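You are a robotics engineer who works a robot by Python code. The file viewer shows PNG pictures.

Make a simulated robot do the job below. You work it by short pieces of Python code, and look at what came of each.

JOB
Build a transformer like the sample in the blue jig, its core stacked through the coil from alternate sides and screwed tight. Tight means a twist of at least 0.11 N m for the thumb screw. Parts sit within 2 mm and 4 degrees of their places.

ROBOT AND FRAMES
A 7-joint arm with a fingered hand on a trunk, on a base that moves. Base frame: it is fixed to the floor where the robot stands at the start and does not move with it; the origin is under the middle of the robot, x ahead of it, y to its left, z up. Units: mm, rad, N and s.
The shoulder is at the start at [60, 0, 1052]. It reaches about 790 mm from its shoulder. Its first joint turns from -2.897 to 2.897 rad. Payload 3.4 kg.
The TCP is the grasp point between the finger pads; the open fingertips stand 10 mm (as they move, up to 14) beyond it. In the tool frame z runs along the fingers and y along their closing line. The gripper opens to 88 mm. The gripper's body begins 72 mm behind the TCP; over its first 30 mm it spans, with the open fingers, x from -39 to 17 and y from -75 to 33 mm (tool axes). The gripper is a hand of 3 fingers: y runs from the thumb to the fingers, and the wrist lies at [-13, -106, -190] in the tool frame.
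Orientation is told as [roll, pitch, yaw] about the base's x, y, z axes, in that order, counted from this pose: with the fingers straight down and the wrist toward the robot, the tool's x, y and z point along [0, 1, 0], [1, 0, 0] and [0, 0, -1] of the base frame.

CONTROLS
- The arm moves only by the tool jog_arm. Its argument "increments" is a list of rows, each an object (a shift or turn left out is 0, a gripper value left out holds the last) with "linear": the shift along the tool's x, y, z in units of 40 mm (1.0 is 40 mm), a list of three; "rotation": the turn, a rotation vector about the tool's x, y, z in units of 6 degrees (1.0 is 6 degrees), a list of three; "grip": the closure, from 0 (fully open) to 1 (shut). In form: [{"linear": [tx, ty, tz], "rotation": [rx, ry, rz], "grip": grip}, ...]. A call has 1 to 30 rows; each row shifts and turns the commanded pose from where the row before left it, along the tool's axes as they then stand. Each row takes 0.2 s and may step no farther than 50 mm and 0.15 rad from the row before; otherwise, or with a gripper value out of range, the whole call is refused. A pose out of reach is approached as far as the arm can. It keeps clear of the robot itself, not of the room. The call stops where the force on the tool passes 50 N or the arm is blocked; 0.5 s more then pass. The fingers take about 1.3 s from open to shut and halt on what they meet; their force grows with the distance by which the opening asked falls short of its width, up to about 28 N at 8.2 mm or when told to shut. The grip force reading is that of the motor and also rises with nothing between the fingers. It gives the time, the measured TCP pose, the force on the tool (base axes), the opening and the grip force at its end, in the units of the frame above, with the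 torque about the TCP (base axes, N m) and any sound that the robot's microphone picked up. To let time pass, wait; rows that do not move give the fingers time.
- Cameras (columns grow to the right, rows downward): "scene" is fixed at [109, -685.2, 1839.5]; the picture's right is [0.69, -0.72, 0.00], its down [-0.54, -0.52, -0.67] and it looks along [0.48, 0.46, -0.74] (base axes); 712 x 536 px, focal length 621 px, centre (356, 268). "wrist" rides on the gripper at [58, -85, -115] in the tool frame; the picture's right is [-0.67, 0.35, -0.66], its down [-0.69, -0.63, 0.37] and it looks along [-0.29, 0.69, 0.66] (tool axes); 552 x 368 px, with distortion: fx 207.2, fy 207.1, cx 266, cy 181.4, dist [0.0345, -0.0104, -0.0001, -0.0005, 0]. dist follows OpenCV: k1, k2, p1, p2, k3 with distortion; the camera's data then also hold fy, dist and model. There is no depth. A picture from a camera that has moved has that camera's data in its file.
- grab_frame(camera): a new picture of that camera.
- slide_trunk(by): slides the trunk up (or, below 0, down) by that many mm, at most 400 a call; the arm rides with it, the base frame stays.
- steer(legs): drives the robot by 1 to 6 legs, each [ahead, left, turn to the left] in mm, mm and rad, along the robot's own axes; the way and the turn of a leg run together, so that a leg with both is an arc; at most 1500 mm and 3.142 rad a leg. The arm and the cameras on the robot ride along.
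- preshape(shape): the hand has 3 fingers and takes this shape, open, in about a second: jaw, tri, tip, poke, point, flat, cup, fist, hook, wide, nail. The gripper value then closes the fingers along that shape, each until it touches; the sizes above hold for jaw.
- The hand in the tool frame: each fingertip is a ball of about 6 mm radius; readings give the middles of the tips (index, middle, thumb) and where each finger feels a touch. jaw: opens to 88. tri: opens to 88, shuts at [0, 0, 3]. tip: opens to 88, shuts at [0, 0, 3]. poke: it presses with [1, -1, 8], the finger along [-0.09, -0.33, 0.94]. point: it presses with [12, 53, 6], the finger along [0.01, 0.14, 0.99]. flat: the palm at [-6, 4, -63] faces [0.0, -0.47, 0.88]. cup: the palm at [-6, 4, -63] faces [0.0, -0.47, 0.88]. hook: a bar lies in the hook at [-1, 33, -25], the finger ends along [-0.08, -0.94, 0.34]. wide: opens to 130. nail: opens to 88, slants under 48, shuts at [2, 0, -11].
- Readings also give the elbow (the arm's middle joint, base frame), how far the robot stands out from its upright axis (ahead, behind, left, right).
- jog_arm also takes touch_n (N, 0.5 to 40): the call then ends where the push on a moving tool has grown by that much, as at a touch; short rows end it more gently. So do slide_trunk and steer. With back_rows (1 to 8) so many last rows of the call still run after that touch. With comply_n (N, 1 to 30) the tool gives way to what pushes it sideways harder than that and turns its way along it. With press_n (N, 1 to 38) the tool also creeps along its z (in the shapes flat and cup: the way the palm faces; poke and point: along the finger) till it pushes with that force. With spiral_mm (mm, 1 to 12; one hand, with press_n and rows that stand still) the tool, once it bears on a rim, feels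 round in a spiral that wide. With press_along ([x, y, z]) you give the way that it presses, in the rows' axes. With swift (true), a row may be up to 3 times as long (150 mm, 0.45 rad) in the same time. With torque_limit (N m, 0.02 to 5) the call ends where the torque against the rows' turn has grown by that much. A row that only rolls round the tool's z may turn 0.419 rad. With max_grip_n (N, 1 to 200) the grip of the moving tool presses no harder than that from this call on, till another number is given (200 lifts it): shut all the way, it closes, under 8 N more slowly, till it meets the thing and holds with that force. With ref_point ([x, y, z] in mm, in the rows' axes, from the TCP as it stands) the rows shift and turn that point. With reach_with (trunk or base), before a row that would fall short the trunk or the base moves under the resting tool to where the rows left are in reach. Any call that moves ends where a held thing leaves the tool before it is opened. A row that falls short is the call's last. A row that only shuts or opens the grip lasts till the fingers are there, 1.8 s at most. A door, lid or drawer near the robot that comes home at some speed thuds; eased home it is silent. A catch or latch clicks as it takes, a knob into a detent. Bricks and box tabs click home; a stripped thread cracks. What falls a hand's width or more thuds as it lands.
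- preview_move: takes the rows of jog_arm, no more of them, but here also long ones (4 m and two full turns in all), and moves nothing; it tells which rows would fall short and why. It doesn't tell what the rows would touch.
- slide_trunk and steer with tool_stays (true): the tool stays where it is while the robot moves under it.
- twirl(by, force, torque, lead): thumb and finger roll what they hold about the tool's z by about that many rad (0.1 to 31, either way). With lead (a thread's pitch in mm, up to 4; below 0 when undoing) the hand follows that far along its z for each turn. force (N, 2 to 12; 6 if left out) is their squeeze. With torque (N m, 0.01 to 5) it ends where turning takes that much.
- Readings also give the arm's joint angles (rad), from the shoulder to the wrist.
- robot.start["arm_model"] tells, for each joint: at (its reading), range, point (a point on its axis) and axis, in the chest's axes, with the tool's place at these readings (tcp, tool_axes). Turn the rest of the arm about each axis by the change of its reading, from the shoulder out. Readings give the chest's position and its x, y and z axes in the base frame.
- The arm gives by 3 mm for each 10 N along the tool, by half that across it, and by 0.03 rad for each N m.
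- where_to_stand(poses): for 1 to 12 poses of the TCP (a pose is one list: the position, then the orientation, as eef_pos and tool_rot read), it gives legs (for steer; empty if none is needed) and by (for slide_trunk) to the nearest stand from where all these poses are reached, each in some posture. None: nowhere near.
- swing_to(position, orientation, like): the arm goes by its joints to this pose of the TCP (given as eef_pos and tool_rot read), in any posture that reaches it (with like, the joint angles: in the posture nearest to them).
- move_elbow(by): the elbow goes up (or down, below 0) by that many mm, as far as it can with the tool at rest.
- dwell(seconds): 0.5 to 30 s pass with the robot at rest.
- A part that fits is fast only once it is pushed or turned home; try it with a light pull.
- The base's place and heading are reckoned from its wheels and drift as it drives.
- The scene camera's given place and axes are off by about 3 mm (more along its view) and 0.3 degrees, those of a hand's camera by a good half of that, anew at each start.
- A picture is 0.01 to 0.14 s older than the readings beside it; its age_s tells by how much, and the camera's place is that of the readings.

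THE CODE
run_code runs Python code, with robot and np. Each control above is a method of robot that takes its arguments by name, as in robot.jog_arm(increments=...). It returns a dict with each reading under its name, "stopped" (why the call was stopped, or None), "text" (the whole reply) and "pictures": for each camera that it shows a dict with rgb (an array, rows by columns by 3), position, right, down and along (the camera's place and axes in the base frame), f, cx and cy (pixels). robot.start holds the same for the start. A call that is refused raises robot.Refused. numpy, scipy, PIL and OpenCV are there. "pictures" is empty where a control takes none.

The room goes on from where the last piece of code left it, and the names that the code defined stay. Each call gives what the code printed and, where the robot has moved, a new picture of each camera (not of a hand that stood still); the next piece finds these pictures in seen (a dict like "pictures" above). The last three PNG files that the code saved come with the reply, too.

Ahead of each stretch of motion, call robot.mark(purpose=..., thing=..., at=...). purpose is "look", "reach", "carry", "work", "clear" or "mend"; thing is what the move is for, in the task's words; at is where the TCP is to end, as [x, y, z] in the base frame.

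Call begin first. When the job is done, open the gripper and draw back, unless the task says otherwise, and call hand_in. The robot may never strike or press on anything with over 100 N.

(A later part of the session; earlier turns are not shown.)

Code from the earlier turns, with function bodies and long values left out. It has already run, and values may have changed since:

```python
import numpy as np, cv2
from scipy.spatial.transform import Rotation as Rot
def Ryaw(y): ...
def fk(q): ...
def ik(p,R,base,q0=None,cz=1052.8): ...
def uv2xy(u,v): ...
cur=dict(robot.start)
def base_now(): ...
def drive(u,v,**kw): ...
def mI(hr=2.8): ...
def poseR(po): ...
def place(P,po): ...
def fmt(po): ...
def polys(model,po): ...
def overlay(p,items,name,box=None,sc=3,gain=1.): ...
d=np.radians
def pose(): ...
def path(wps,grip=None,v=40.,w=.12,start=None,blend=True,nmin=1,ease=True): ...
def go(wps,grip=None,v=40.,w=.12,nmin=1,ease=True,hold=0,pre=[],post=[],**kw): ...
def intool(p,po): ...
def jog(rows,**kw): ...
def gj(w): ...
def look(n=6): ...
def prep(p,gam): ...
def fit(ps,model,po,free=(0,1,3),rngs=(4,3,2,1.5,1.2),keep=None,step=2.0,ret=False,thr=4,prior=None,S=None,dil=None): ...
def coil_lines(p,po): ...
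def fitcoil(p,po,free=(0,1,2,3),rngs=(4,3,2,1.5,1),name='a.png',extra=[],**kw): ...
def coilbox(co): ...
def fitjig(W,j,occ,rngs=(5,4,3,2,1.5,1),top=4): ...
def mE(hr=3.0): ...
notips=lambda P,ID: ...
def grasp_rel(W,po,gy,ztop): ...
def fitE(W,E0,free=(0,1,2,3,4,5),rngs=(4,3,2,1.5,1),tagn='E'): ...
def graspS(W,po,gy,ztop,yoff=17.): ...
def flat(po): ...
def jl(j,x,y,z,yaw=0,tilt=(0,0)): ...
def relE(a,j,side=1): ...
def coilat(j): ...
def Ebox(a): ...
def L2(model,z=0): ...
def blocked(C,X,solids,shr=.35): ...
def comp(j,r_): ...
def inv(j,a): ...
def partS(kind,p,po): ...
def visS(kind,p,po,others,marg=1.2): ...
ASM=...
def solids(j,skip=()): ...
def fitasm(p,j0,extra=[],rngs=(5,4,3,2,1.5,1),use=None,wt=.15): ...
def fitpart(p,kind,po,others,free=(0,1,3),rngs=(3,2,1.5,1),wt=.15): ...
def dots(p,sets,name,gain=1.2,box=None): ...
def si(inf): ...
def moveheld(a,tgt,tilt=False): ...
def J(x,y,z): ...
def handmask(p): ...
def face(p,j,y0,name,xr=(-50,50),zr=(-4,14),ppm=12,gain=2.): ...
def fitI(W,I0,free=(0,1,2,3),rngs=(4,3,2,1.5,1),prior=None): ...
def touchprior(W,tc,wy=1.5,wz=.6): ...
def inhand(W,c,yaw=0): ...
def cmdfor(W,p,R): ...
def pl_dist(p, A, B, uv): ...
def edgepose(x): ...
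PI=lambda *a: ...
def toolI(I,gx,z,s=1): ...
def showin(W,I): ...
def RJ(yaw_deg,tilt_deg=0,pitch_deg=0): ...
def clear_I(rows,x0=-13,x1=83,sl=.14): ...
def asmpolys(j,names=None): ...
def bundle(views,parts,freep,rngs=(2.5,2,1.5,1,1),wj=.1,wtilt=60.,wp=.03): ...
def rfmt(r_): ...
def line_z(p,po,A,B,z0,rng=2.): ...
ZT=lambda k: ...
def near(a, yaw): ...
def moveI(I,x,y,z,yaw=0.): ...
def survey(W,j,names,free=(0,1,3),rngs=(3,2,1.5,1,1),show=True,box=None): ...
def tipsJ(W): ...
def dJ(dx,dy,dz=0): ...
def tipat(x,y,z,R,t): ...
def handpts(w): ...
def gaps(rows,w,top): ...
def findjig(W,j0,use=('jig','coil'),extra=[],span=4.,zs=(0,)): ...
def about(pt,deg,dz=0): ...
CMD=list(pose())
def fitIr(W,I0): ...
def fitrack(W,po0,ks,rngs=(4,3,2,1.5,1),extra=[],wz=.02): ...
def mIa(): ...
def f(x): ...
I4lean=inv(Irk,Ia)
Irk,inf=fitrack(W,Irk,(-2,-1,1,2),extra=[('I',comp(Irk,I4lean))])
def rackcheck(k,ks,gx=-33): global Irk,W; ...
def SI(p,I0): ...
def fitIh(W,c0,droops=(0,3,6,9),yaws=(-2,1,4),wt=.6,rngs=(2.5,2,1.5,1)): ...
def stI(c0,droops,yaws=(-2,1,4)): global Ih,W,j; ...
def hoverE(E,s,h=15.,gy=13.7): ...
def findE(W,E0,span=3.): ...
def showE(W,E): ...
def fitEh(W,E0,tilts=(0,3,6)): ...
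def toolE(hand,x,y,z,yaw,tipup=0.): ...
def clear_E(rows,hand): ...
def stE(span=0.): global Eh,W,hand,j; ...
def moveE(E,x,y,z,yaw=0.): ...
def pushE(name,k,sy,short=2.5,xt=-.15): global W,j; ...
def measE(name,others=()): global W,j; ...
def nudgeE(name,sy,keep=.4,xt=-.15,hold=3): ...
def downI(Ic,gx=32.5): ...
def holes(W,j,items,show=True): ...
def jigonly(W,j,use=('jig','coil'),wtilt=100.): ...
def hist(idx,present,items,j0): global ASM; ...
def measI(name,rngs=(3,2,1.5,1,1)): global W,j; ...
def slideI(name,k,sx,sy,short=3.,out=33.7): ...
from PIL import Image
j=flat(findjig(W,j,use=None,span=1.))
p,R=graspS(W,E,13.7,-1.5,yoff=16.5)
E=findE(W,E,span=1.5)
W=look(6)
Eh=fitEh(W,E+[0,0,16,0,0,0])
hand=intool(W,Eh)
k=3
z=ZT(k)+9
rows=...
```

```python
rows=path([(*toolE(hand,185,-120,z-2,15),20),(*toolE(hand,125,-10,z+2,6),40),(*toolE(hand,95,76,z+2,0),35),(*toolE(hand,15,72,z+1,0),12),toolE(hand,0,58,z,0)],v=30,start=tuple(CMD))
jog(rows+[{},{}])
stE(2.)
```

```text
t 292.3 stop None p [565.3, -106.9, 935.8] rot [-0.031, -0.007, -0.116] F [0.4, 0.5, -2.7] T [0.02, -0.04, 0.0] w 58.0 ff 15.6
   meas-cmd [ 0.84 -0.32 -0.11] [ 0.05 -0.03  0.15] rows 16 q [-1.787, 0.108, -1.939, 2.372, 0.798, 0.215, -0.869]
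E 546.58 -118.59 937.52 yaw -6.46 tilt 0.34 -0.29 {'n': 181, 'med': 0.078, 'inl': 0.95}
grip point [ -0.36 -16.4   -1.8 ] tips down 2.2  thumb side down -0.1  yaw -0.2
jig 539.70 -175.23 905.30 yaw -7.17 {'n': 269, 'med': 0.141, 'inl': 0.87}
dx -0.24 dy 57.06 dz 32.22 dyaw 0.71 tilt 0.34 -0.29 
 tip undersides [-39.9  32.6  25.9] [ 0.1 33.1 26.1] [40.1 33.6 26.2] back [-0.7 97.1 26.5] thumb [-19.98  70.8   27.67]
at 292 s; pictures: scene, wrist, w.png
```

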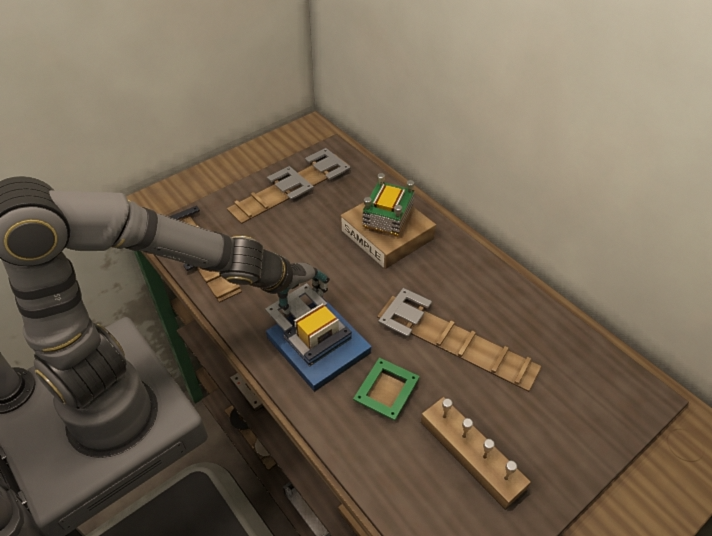

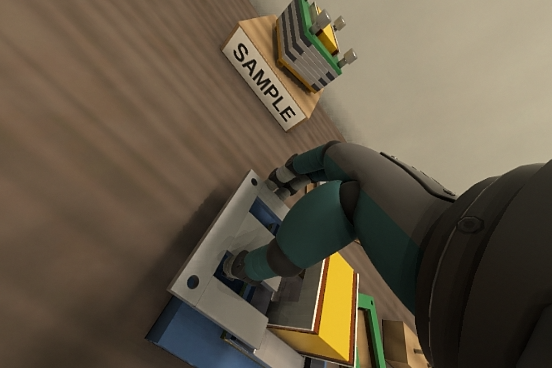

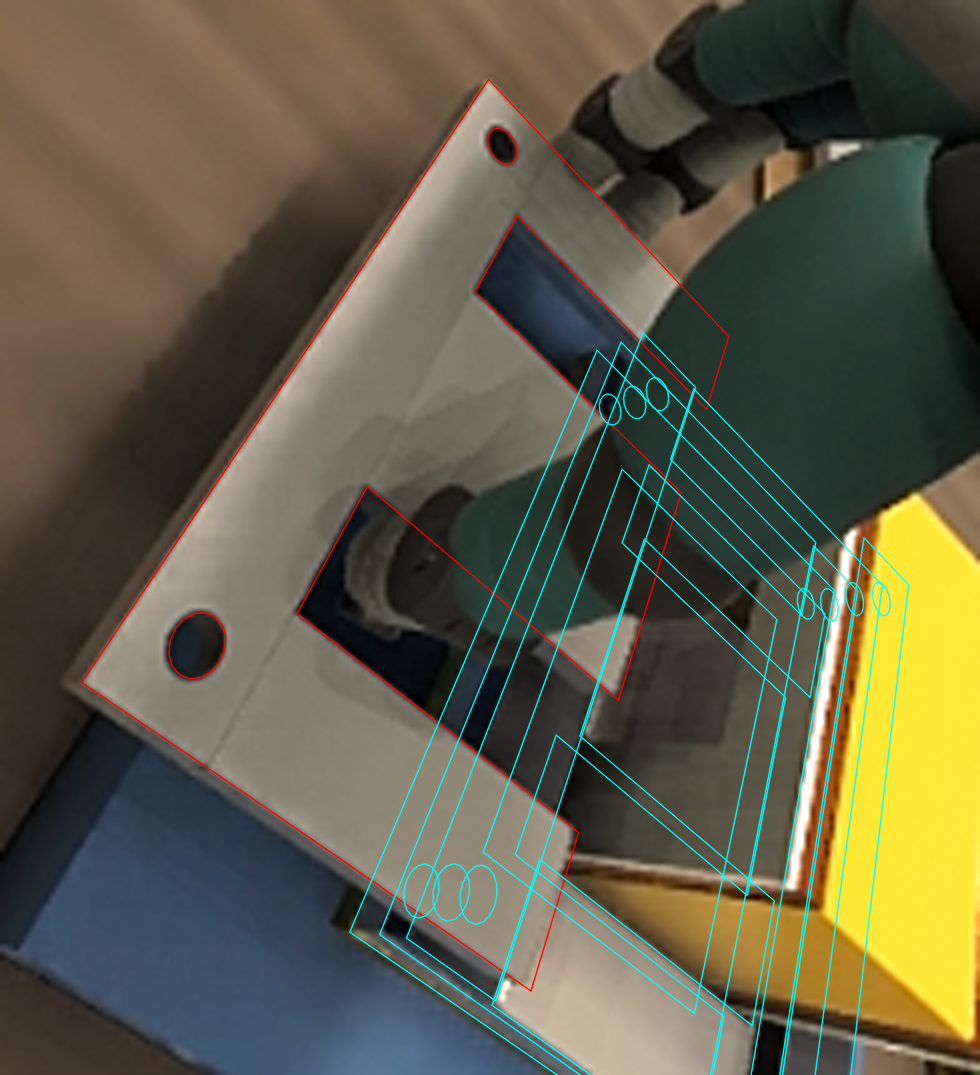

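```python
print(rfmt(ASM['coil'][1]))
go([(*moveE(Eh,-.15,51,ZT(k)+6.5),3),moveE(Eh,-.15,22.5,ZT(k)+5.8)],v=5,touch_n=4,hold=2)
stE()
```

```text
dx -0.10 dy -0.10 dz -7.65 dyaw 0.00
t 295.1 stop None p [560.3, -141.4, 930.1] rot [-0.032, -0.009, -0.132] F [0.4, -1.3, -1.9] T [0.02, -0.01, -0.02] w 58.4 ff 14.8
   meas-cmd [-0.09 -0.29 -2.19] [-0.02 -0.14 -0.06] rows 11 q [-1.71, 0.019, -1.957, 2.356, 0.742, 0.197, -0.929]
E 542.59 -152.75 932.89 yaw -7.46 tilt 2.71 -1.09 {'n': 179, 'med': 0.086, 'inl': 0.98}
grip point [ -0.23 -16.13  -1.41] tips down 4.6  thumb side down 0.2  yaw -0.1
jig 539.96 -176.30 905.94 yaw -7.00 {'n': 295, 'med': 0.113, 'inl': 0.9}
dx -0.25 dy 23.70 dz 26.95 dyaw -0.46 tilt 2.71 -1.09 
 tip undersides [-40.3   0.3  19.3] [-0.3  0.  19.8] [39.6 -0.3 20.3] back [ 0.1 63.9 22.9] thumb [-19.98  37.66  23.34]
at 295 s; pictures: scene, wrist, w.png
```

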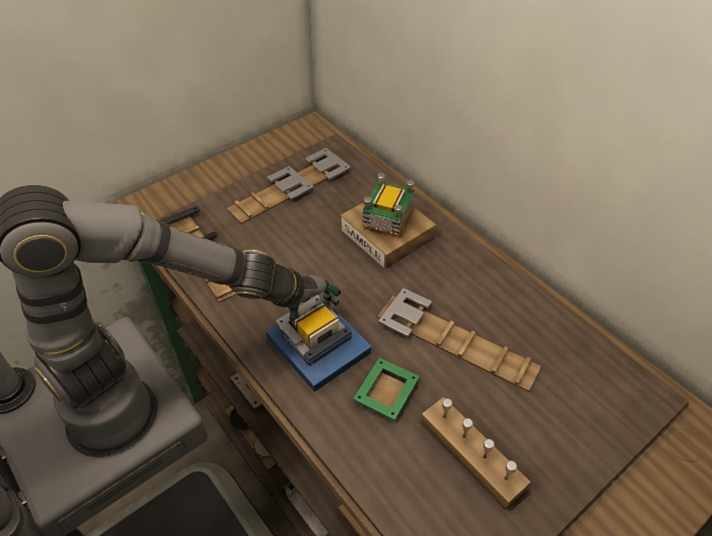

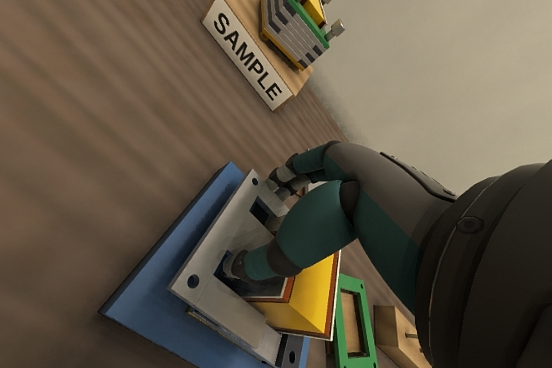

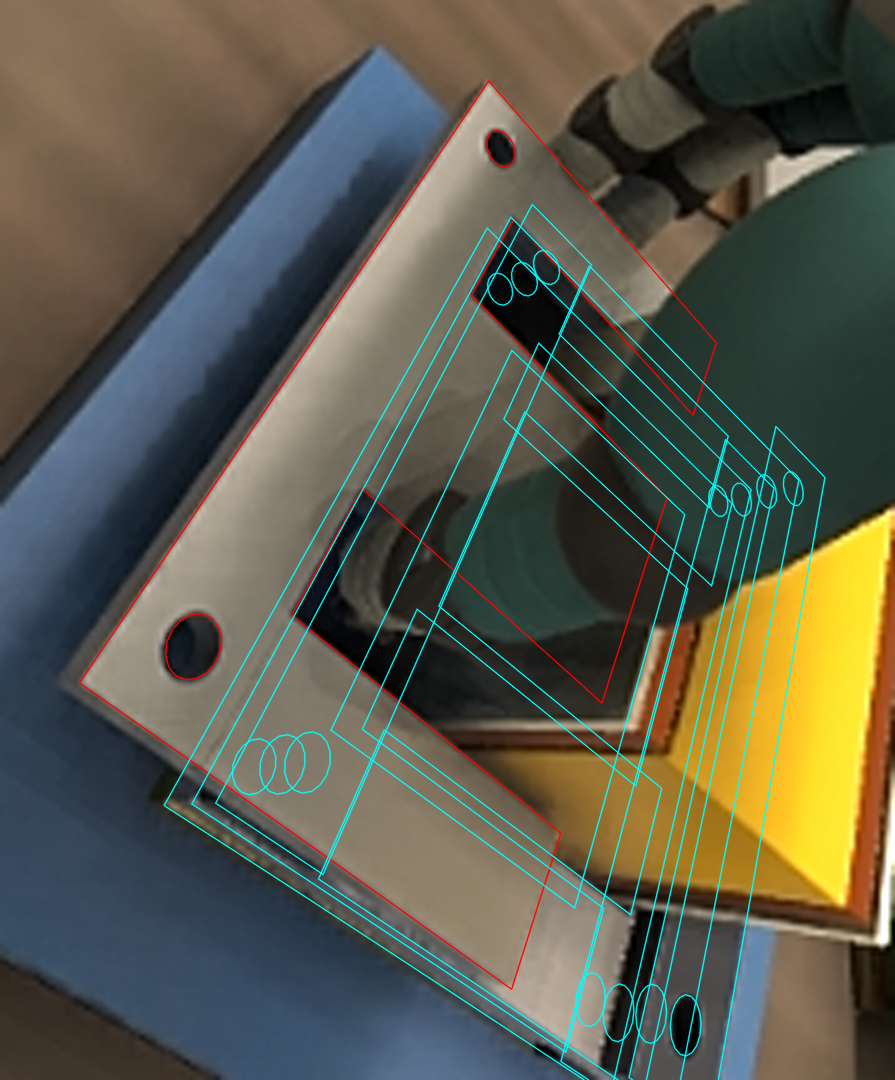

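```python
jog([{'grip':gj(66)},{},{}])
ASM['E3']=(ASM['E1'][0],np.array([-.25,23.7,ZT(3),0,0,0]))
print(ASM['E1'][1],ASM['E2'][1])
measE('E3',('I2',))
```

```text
t 296.5 stop None p [560.1, -141.2, 930.1] rot [-0.032, -0.007, -0.132] F [0.8, -0.2, 0.6] T [-0.01, -0.01, 0.01] w 65.9 ff 0.0
   meas-cmd [-0.29 -0.09 -2.19] [-0.01 -0.02 -0.06] rows 3 q [-1.709, 0.021, -1.955, 2.356, 0.74, 0.197, -0.925]
[ 0.   -0.33 10.8   0.    0.    0.  ] [-0.4         0.35       16.8         3.14159265  0.          0.        ]
jig 539.77 -176.45 905.88 yaw -6.91 tilt 0.07 0.06
  coil dx 0.26 dy -0.11 dz -7.65 dyaw -0.23 (126, 0.11)
  E3 dx -0.03 dy 23.77 dz 22.80 dyaw -0.41 (192, 0.09)
  I2 dx 0.17 dy 32.38 dz 16.80 dyaw -0.23 (11, 0.1)
[[55.7, 41.8, 23.5], [55.6, 27.9, 24.7], [-23.8, 37.3, 23.1]] None
at 297 s; pictures: scene, wrist, w.png
```

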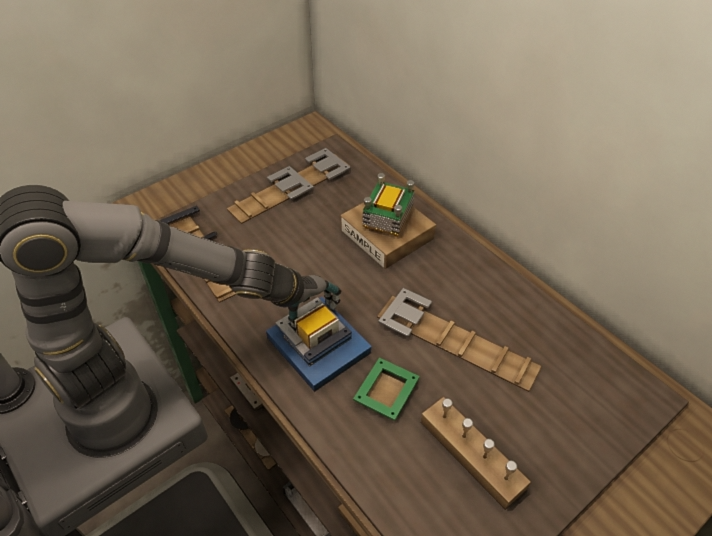

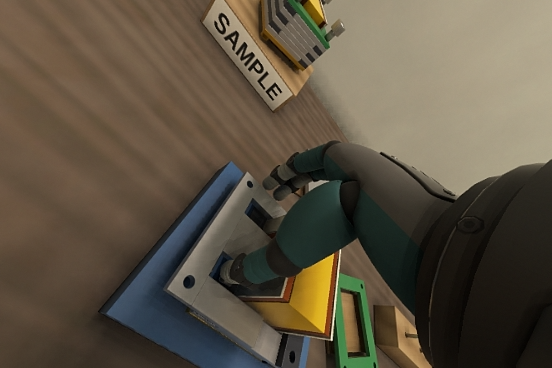

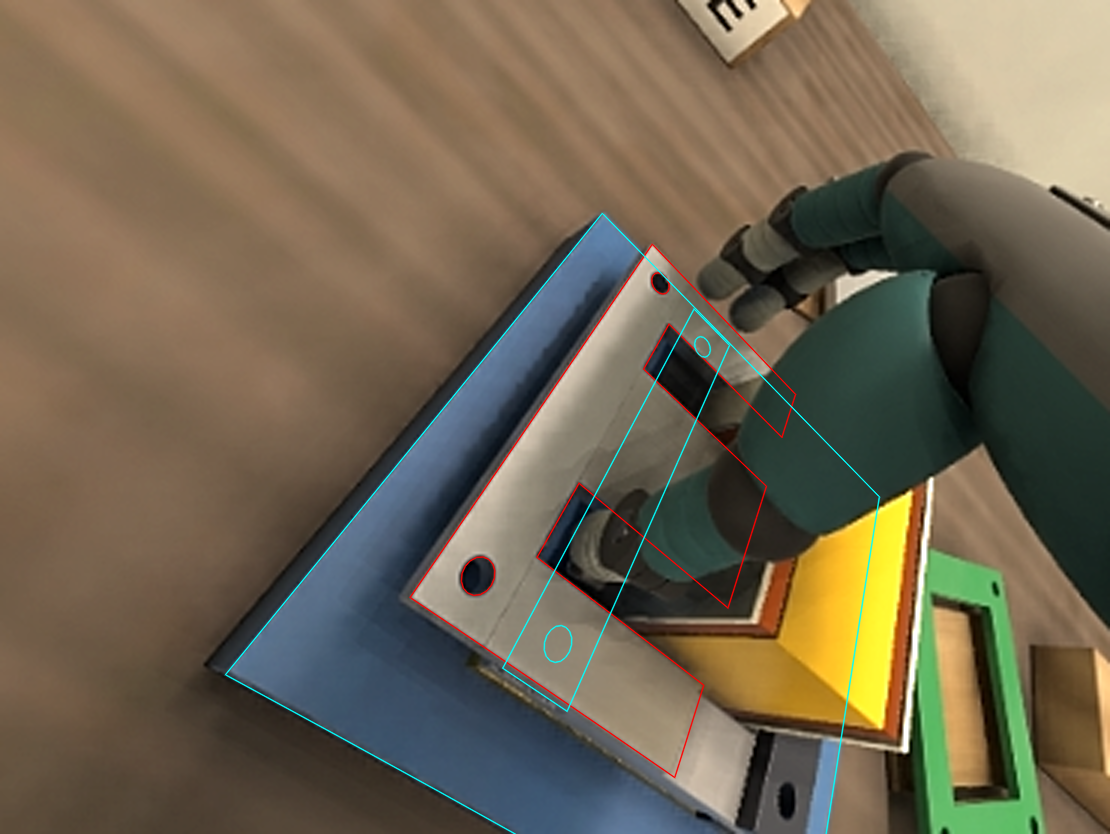

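```python
pushE('E3',3,1)
h=holes(W,j,[('E3-',-40,34.5,ZT(3)),('E3+',40,34.5,ZT(3)),('I3-',-40.6,-31.8,ZT(3))])
```

```text
t 299.8 stop None p [545.3, -122.8, 927.4] rot [-0.001, -0.002, -0.013] F [-0.4, 0.7, 0.5] T [0.0, 0.01, -0.02] w 66.0 ff 0.1
   meas-cmd [-0.95  0.95 -0.18] [-0.06 -0.11 -0.09] rows 16 q [-1.847, 0.079, -2.128, 2.407, 1.086, 0.325, -1.34]
jig 540.72 -176.22 904.98 yaw -7.04 tilt 0.14 0.13
  coil dx -0.25 dy 0.19 dz -7.65 dyaw 0.33 (106, 0.15)
  E3 dx -0.50 dy 1.94 dz 22.80 dyaw 0.29 (80, 0.07)
[[37.7, 61.9, 19.7], [39.3, 48.0, 20.4], [-40.6, 47.8, 19.5]] [None, [-14.1, 38.6, 2.8], [-5.1, -41.3, 0.5]]
  I3- x -40.64 y -32.11 r 2.95 n 16 | per mm of z: -0.45 1.16
at 300 s; pictures: scene, wrist, w.png
```

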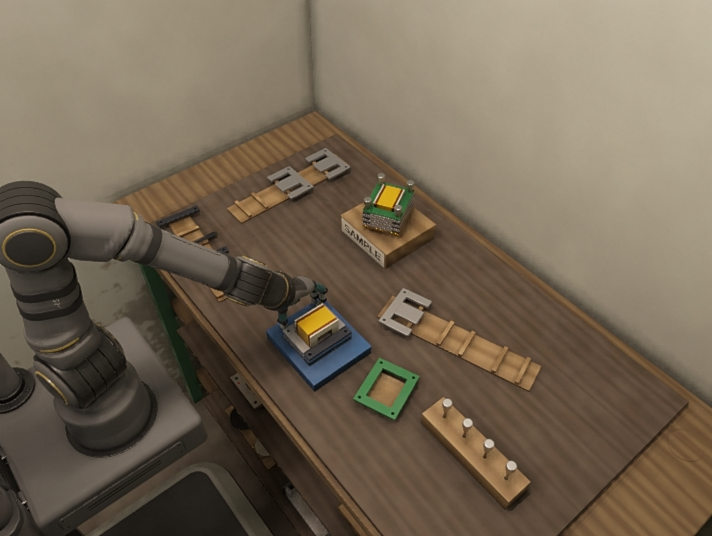

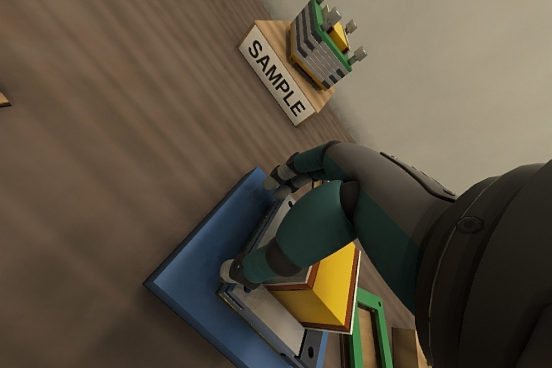

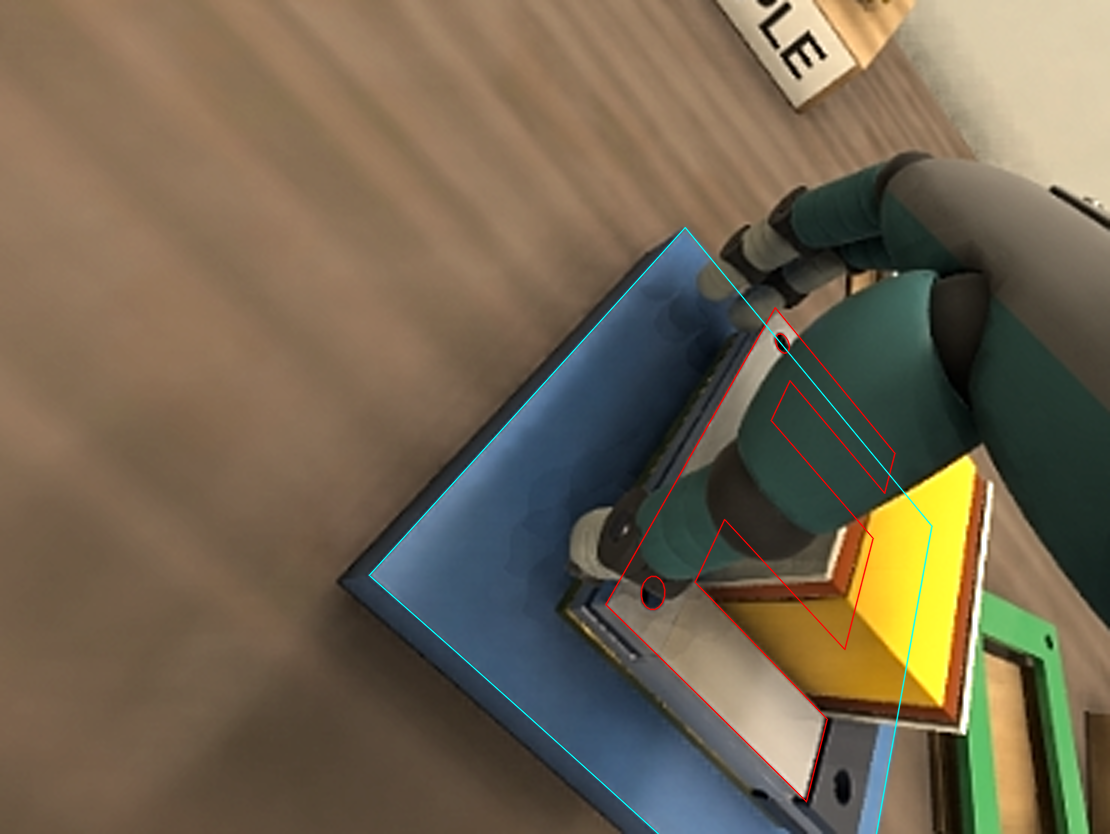

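```python
nudgeE('E3',1,keep=.25,xt=-.3)
measE('E3',('I3',))
j_=jigonly(W,j);h=holes(W,j_,[('E3-',-40.4,32,ZT(3)),('E3+',39.6,32,ZT(3)),('I3-',-40.6,-31.8,ZT(3))])
```

```text
t 300.9 stop None p [547.0, -125.5, 926.9] rot [-0.001, -0.002, -0.013] F [0.5, 0.2, 0.7] T [0.0, 0.0, -0.02] w 66.0 ff 0.1
   meas-cmd [ 0.51 -0.02 -0.68] [-0.06 -0.11  0.2 ] rows 5 q [-1.843, 0.07, -2.126, 2.403, 1.075, 0.321, -1.339]
jig 540.52 -176.08 905.01 yaw -7.00 tilt 0.14 0.07
  coil dx -0.12 dy -0.02 dz -7.65 dyaw 0.24 (106, 0.14)
  E3 dx -0.31 dy -0.07 dz 22.80 dyaw 0.28 (77, 0.04)
  I3 dx -0.66 dy -32.07 dz 22.80 dyaw -0.16 (39, 0.22)
[[38.4, 60.1, 19.6], [38.3, 46.0, 19.8], [-39.9, 45.9, 19.5]] [None, None, [-5.7, -41.8, 1.5]]
  I3- x -40.67 y -32.18 r 3.01 n 16 | per mm of z: -0.45 1.15
at 301 s; pictures: scene, wrist, w.png
```

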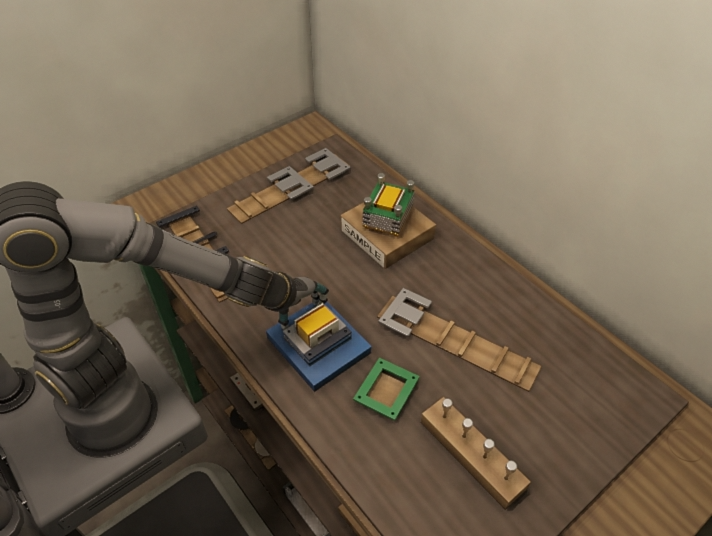

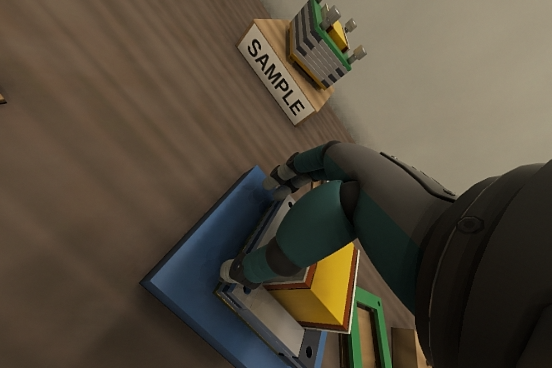

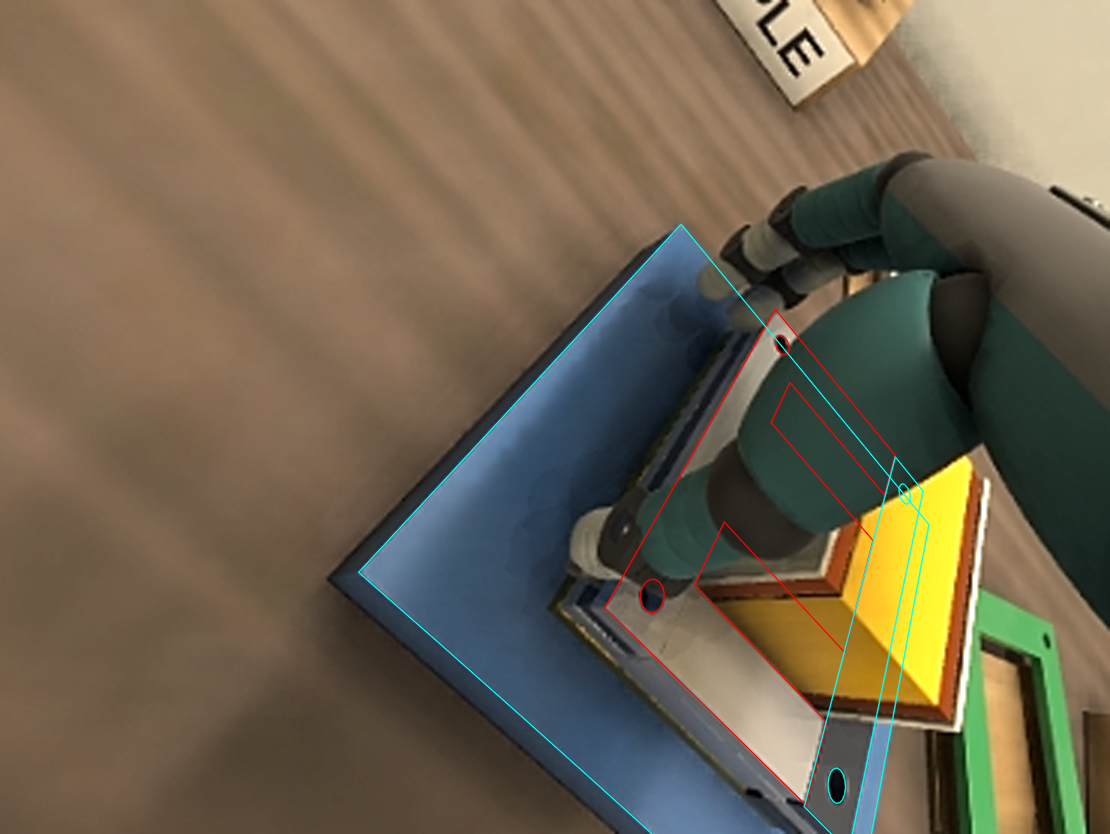

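```python
ASM['I3'][1][[0,1,3]]=[-.66,-32.1,0]
print(fmt(Irk),I4lean,fmt(comp(Irk,I4lean)))
print(uv2xy(170,140),base_now())
robot.mark(purpose='clear',thing='E lamination',at=[float(a) for a in J(-30,95,60)])
rows=path([(dJ(0,10,3),CMD[1],6),(J(-40,105,60),RJ(-35))],v=25,start=tuple(CMD))
gaps(rows,66,23);print(robot.preview_move(increments=rows)['text'][:300])
```

```text
534.83 191.45 900.92 yaw -12.84 [ 2.47516574  7.64192965 -1.4507727   0.22144251 -0.57851247  0.01237241] 538.94 198.35 899.47 yaw -2.51 tilt -32.06 8.93
[186.00063618 117.91422026] [ 1.34800000e+02 -2.66000000e+01 -1.21502112e-01]
tcp xyz | gap to coil, stack, jig
[[ -2  -8 -14 -21 -27 -33 -38 -40]
 [ 62  70  77  84  91  98 103 105]
 [ 27  32  38  43  49  54  58  60]
 [ 26  26  27  30  34  38  41  43]
 [ 11  15  20  25  31  37  42  44]
 [ 17  22  29  35  41  46  50  52]]
every row is in reach
fingertips at the last pose, as now bent (base frame): [[546.0, -89.0, 961.0], [536.0, -99.0, 961.0], [484.0, -40.0, 960.0]]
at 301 s; pictures: scene, wrist
```

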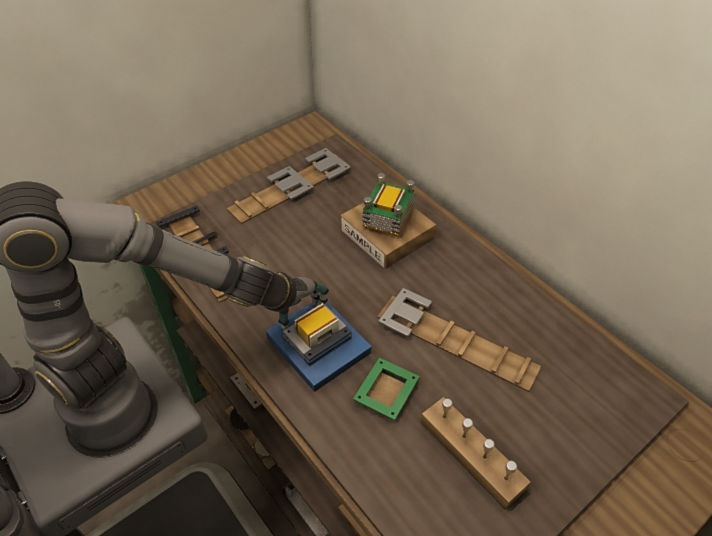

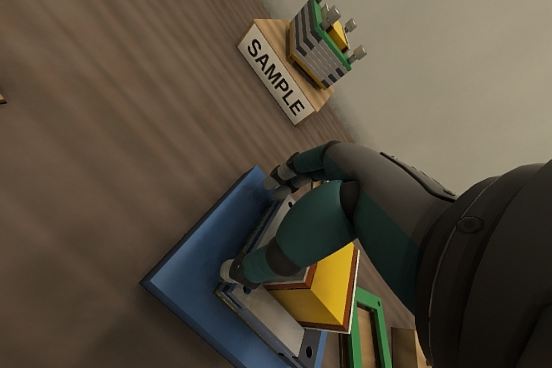

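```python
jog(rows)
Il=comp(Irk,I4lean)
robot.mark(purpose='reach',thing='I lamination',at=[float(a) for a in place([[-33,0,0]],Il)[0]])
r=drive(170,140);CMD=list(pose());print(base_now(),cur['joint angles'],cur['chest position'])
W=look(6);Image.fromarray(W['rgb']).resize((1104,736),Image.LANCZOS).save('w.png')
```

```text
t 303.1 stop None p [514.3, -67.0, 964.4] rot [-0.001, -0.004, -0.735] F [-0.3, -0.3, -0.3] T [0.05, 0.03, 0.0] w 65.9 ff 0.0
   meas-cmd [ 0.69 -0.01 -0.61] [-0.2  -0.13 -0.11] rows 8 q [-1.885, 1.052, -1.958, 2.482, 0.984, 0.73, -0.038]
leg [ 3.32630e+01  1.49409e+02 -2.00000e-03]
t 304.6 stop None p [566.4, 77.3, 964.9] rot [-0.001, -0.004, -0.735] F [0.2, -0.1, -0.7] T [0.0, 0.02, 0.0] w 65.9 ff 0.0
[ 1.86500000e+02  1.18400000e+02 -1.22097662e-01] [-1.885, 1.052, -1.958, 2.48, 0.984, 0.73, -0.04] [186.5, 118.4, 1052.9]
at 305 s; pictures: scene, wrist, w.png
```

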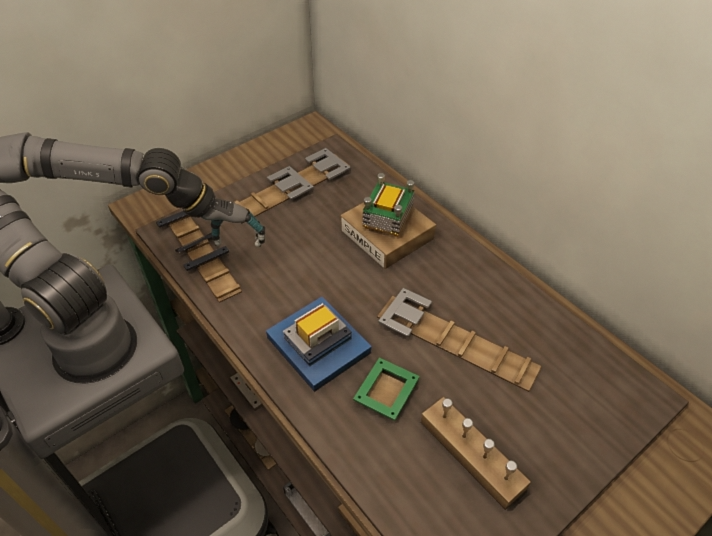

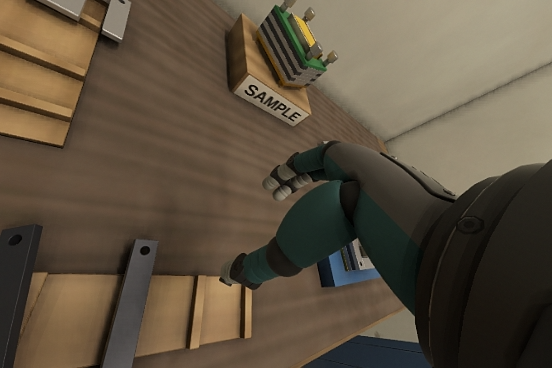

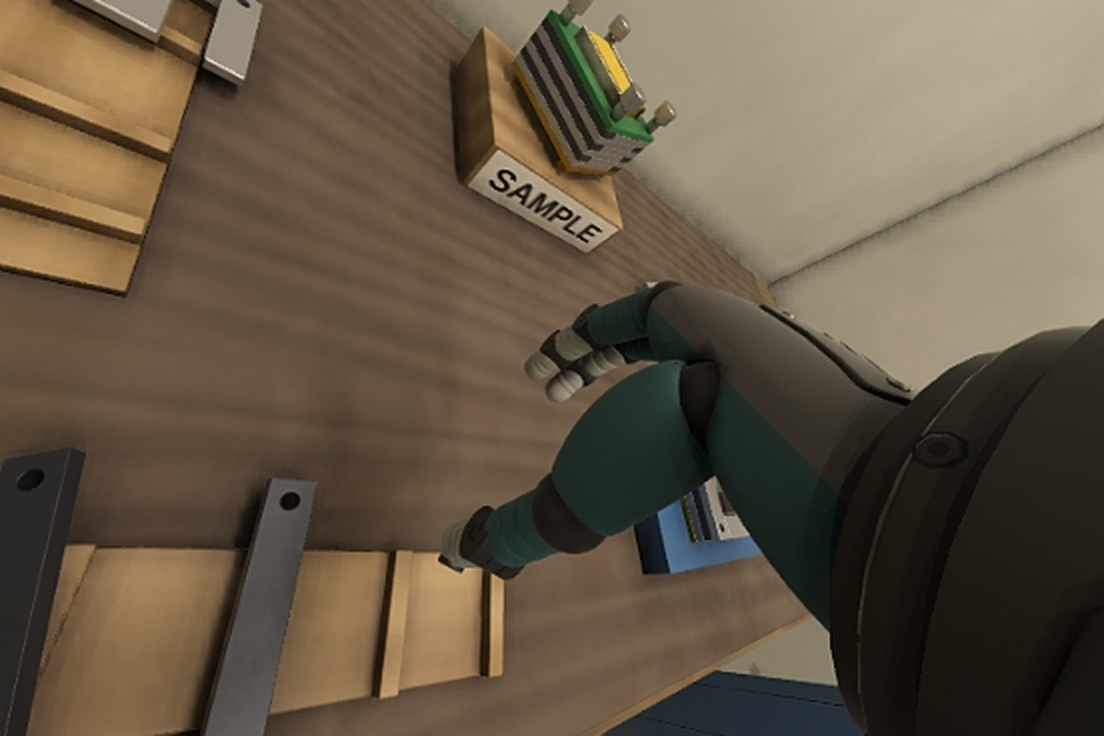

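```python
p,R=toolI(Il,-34,22,-1);print(p,R.round(2))
rows=path([(p+[5,-25,35],Rot.from_rotvec(.8*Rot.from_matrix(R@CMD[1].T).as_rotvec()).as_matrix()@CMD[1],20),(p,R)],grip=gj(26),v=30,w=.13,start=tuple(CMD))
print(len(rows),robot.preview_move(increments=rows)['text'][:700])
```

```text
[508.15472505 211.29304895 922.37900399] [[ 0.99  0.04 -0.13]
 [-0.04 -0.85 -0.53]
 [-0.13  0.53 -0.84]]
10 would fall short: row 7, 8, 9, 10 (row 7: the arm would meet the robot's body; short by 17.0 mm and 0.122 rad; another posture of the arm reaches the last pose; with reach_with the robot looks for a place from which the rows are in reach)
fingertips at the last pose, as now bent (base frame): [[514.0, 176.0, 939.0], [500.0, 177.0, 941.0], [506.0, 243.0, 898.0]]
at 305 s; pictures: scene, wrist
```

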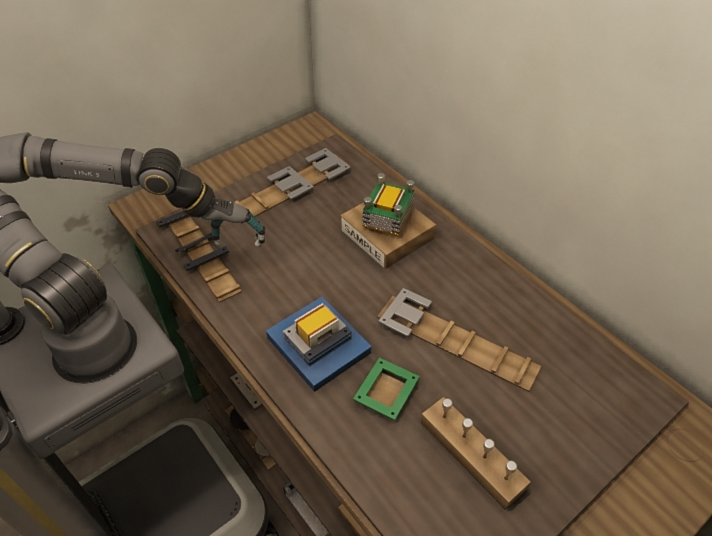

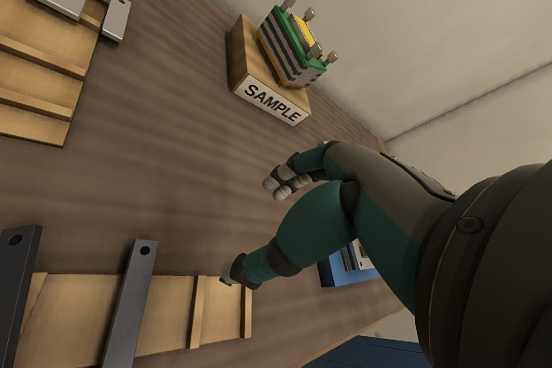

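```python
b=base_now();c_,s_=np.cos(b[2]),np.sin(b[2]);Bm=np.array([[c_,-s_,0],[s_,c_,0],[0,0,1]]);o_=np.array([b[0],b[1],1052.9])
qn=np.array(cur['joint angles'])
for h in (0,22,60):
  p,R=toolI(Il,-34,h,-1)
  for q0 in ([-.7,.67,.32,1.5,-.47,1.62,2.5],[-1.2,.8,-.5,1.8,0,1.6,1.5],[-1.3,1.,-1,1.8,.5,1.6,1.]):
    q,e=ik(p,R,b,np.array(q0));el=Bm@fk(q)[2]+o_
    tr=np.array([Bm@fk(qn+(q-qn)*t)[0]+o_ for t in np.linspace(0,1,7)])
    print(h,q.round(2),round(e,2),'elbow',el.round(),'min z',tr[:,2].min().round())
    if h==60: print(tr.round().T)
```

```text
0 [-0.76  0.63  0.19  1.9  -0.7   1.76  2.7 ] 0.0 elbow [ 388.  225. 1242.] min z 834.0
0 [-1.63  0.84 -0.83  1.9  -0.26  1.52  2.24] 0.0 elbow [ 285.  318. 1209.] min z 880.0
0 [-1.96  1.42 -1.35  1.9   0.28  1.52  1.69] 0.0 elbow [ 211.  369. 1085.] min z 904.0
22 [-0.77  0.61  0.21  1.86 -0.69  1.82  2.67] 0.0 elbow [ 384.  223. 1246.] min z 837.0
22 [-1.63  0.8  -0.83  1.86 -0.28  1.58  2.23] 0.0 elbow [ 284.  312. 1216.] min z 887.0
22 [-1.95  1.4  -1.39  1.86  0.25  1.57  1.67] 0.0 elbow [ 212.  368. 1091.] min z 921.0
60 [-0.78  0.58  0.22  1.77 -0.68  1.92  2.62] 0.0 elbow [ 377.  222. 1251.] min z 844.0
[[566. 515. 458. 425. 426. 461. 513.]
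 [ 78. 101. 123. 142. 163. 192. 231.]
 [963. 884. 847. 844. 861. 895. 954.]]
60 [-1.63  0.76 -0.82  1.77 -0.32  1.7   2.2 ] 0.0 elbow [ 285.  304. 1225.] min z 896.0
[[566. 548. 524. 504. 495. 499. 513.]
 [ 78. 116. 144. 164. 182. 202. 231.]
 [963. 926. 903. 896. 903. 923. 954.]]
60 [-1.94  1.37 -1.45  1.77  0.2   1.66  1.63] 0.0 elbow [ 217.  367. 1101.] min z 944.0
[[566. 567. 560. 549. 536. 524. 513.]
 [ 78. 118. 150. 175. 195. 213. 231.]
 [963. 957. 950. 945. 944. 947. 954.]]
at 305 s; pictures: none, as the robot has not moved
```

```python
p,R=toolI(Il,-34,22,-1);pg,Rg=toolI(Il,-34,0,-1)
def mid(f): return Rot.from_rotvec(f*Rot.from_matrix(R@CMD[1].T).as_rotvec()).as_matrix()@CMD[1]
for nm,w_ in dict(a=[(np.array([570,190,965.]),mid(.3),30),(p+[15,0,25],mid(.9),20),(p,R)],
               b=[(np.array([580,150,965.]),Ryaw(d(-93)),30),(p+[15,0,25],mid(.9),20),(p,R)],
               c=[(np.array([590,220,965.]),mid(.5),30),(p+[35,10,25],mid(1),20),(p,R)],
               e=[(np.array([520,190,950.]),Ryaw(d(-93)))],
               f=[(np.array([540,280,950.]),Ryaw(d(-100)),20),toolI(comp(Irk,np.array([0,100.,0,0,0,0])),-33,14,-1)]).items():
    rows=path(w_,grip=gj(26),v=30,w=.13,start=tuple(CMD));print(nm,len(rows),robot.preview_move(increments=rows)['text'][:200])
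```

```text
a 11 every row is in reach
fingertips at the last pose, as now bent (base frame): [[514.0, 176.0, 939.0], [500.0, 177.0, 941.0], [506.0, 243.0, 898.0]]
b 13 every row is in reach
fingertips at the last pose, as now bent (base frame): [[514.0, 176.0, 939.0], [500.0, 177.0, 940.0], [506.0, 243.0, 898.0]]
c 12 every row is in reach
fingertips at the last pose, as now bent (base frame): [[514.0, 176.0, 939.0], [500.0, 178.0, 941.0], [506.0, 243.0, 898.0]]
e 9 every row is in reach
fingertips at the last pose, as now bent (base frame): [[523.0, 150.0, 947.0], [509.0, 152.0, 946.0], [522.0, 230.0, 946.0]]
f 11 every row is in reach
fingertips at the last pose, as now bent (base frame): [[521.0, 257.0, 911.0], [508.0, 261.0, 911.0], [534.0, 335.0, 911.0]]
at 305 s; pictures: scene, wrist
```

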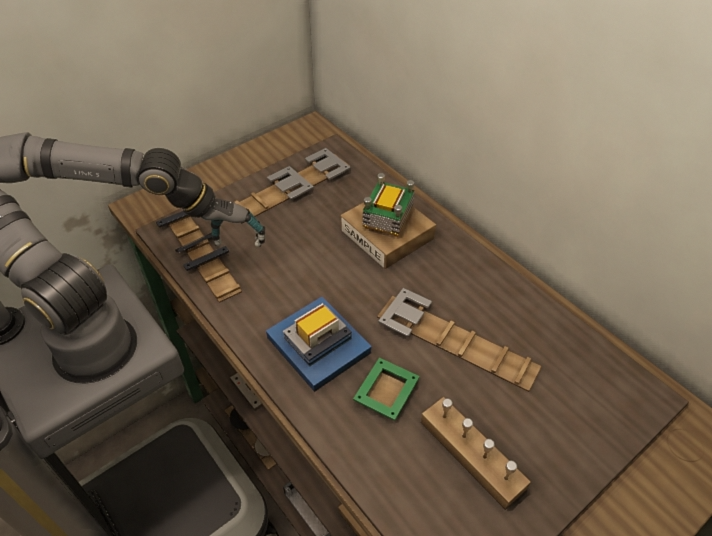

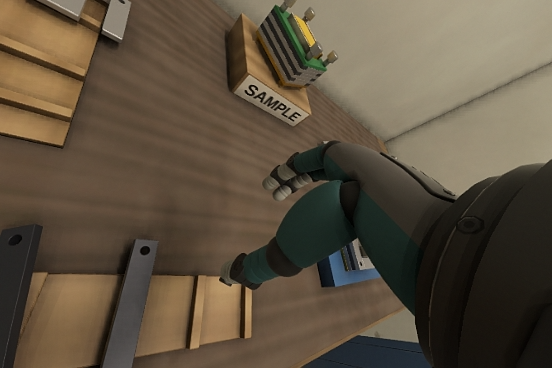

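```python
p,R=toolI(Il,-34,25,-1)
rows=path([(np.array([575,195,965.]),mid(.35),30),(p+[18,3,22],mid(.95),20),(p,R)],grip=gj(26),v=30,w=.13,start=tuple(CMD))
r2=path([(p+[0,0,20],R,10),(J(-62,60,45),RJ(-90,8))],v=40,w=.14,start=(p,R))
print(len(rows),len(r2),robot.preview_move(increments=rows+r2)['text'][:300])
jog(rows+[{},{}])
W=look(8);prep(W,.7)
overlay(W,[polys(mIa(),Il),[q for k_ in(-1,2) for q in polys(mI(3),comp(Irk,np.array([0,50.*k_,0,0,0,0])))]],'w.png',gain=1.4,box=(0,0,552,368),sc=2)
```

```text
11 10 every row is in reach
fingertips at the last pose, as now bent (base frame): [[487.0, -149.0, 947.0], [473.0, -146.0, 945.0], [492.0, -70.0, 946.0]]
t 307.7 stop None p [506.6, 212.4, 925.6] rot [-0.156, -0.558, -1.521] F [0.7, 0.3, 0.4] T [-0.02, 0.01, 0.0] w 25.6 ff 0.0
   meas-cmd [-1.95 -0.49  0.71] [ 0.08 -0.02  0.23] rows 13 q [-1.963, 1.939, -1.731, 1.859, 0.639, 1.78, 1.243]
at 308 s; pictures: scene, wrist, w.png
```

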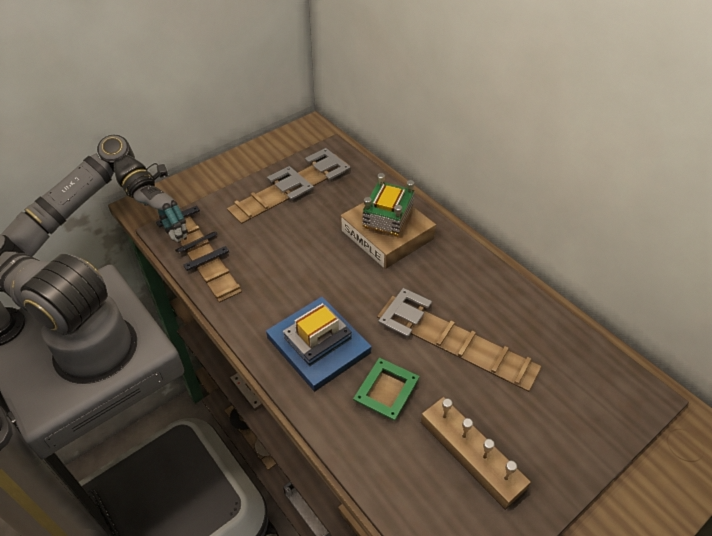

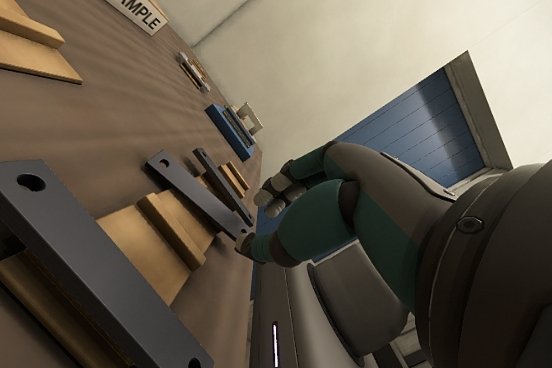

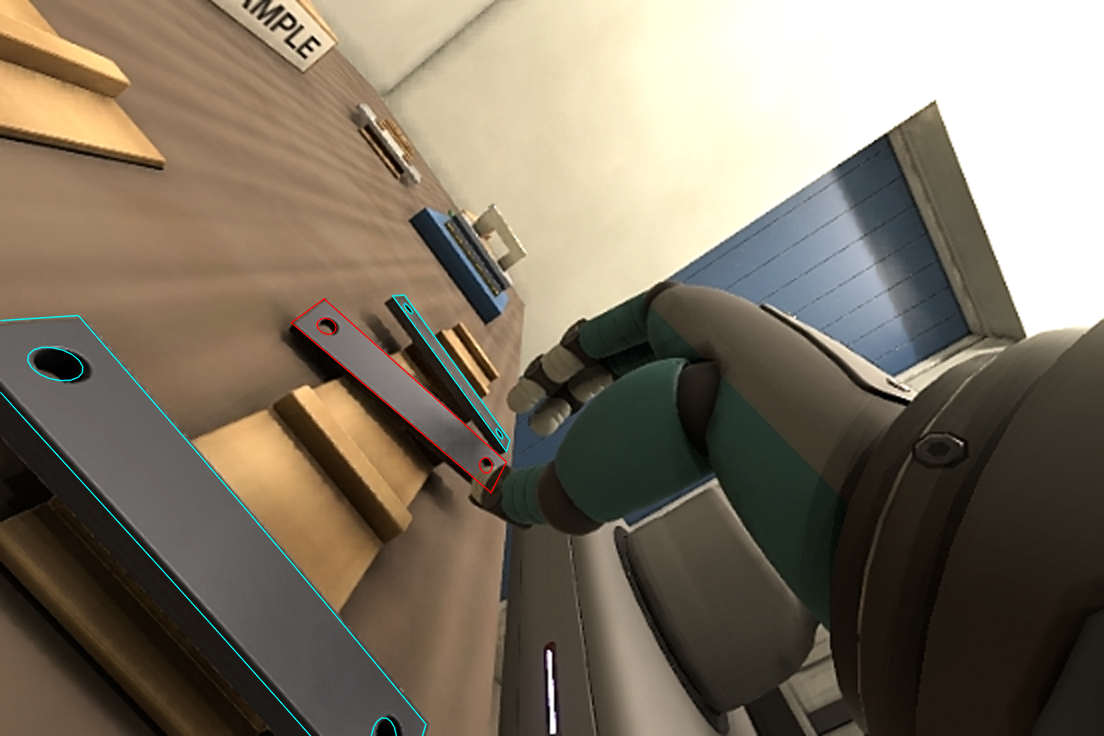

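```python
print(cur['elbow'])
Irk2,inf=fitrack(W,Irk,(-1,2),extra=[('I',Il)],rngs=(6,4,3,2,1.5,1));print(fmt(Irk2),si(inf),fmt(Irk))
I0=comp(Irk2,I4lean)
for wt in (.05,.5,2):
    I_,inf=fit(W,None,I0,free=(0,1,2,3,4,5),rngs=(3,2,1.5,1),thr=3,S=SI(W,I0),prior=lambda q:np.r_[wt*(q[:3]-I0[:3]),10*(q[3:]-I0[3:])])
    print(fmt(I_),inf);showin(W,I_)
print(fmt(I0));showin(W,I0)
C8=np.array([[a,b_,c] for a in(-48,48) for b_ in(-8,8) for c in(0,-6)])
print(((place(C8,I0)-Irk2[:3])@poseR(Irk2)).round(1))
overlay(W,[polys(mIa(),I_),polys(mIa(),I0)],'w.png',gain=1.6,box=(120,130,320,280),sc=5)
```

```text
[212.7, 355.3, 962.9]
534.40 190.45 900.69 yaw -12.78 {'n': 316, 'med': 0.164, 'inl': 0.81} 534.83 191.45 900.92 yaw -12.84
538.55 201.17 901.16 yaw -2.09 tilt -33.22 8.44 {'n': 284, 'med': 0.093, 'inl': 0.92, 'dil': 0.0}
in tool: centre [33.24 -1.37 22.22] at x=0: [ 0.   -1.37 22.41] yaw 0.0 droop -0.3 roll -1.2
538.67 198.98 900.00 yaw -2.14 tilt -34.37 8.49 {'n': 290, 'med': 0.109, 'inl': 0.89, 'dil': 0.0}
in tool: centre [33.59 -0.12 24.34] at x=0: [ 0.   -0.13 24.53] yaw 0.0 droop -0.3 roll -2.4
538.66 197.53 899.25 yaw -1.83 tilt -35.25 8.19 {'n': 288, 'med': 0.149, 'inl': 0.88, 'dil': 0.0}
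in tool: centre [33.72  0.71 25.73] at x=0: [ 0.    0.78 26.09] yaw -0.1 droop -0.6 roll -3.3
538.50 197.35 899.24 yaw -2.45 tilt -32.07 8.90
in tool: centre [33.57  0.85 25.86] at x=0: [ 0.    0.78 25.8 ] yaw 0.1 droop 0.1 roll -0.1
[[-42.5  -7.7   9.1]
 [-42.5 -11.    4.1]
 [-46.1   5.3   0.6]
 [-46.1   2.1  -4.4]
 [ 51.    9.9  -3.5]
 [ 51.    6.7  -8.6]
 [ 47.4  23.  -12. ]
 [ 47.4  19.7 -17.1]]
at 308 s; pictures: w.png
```

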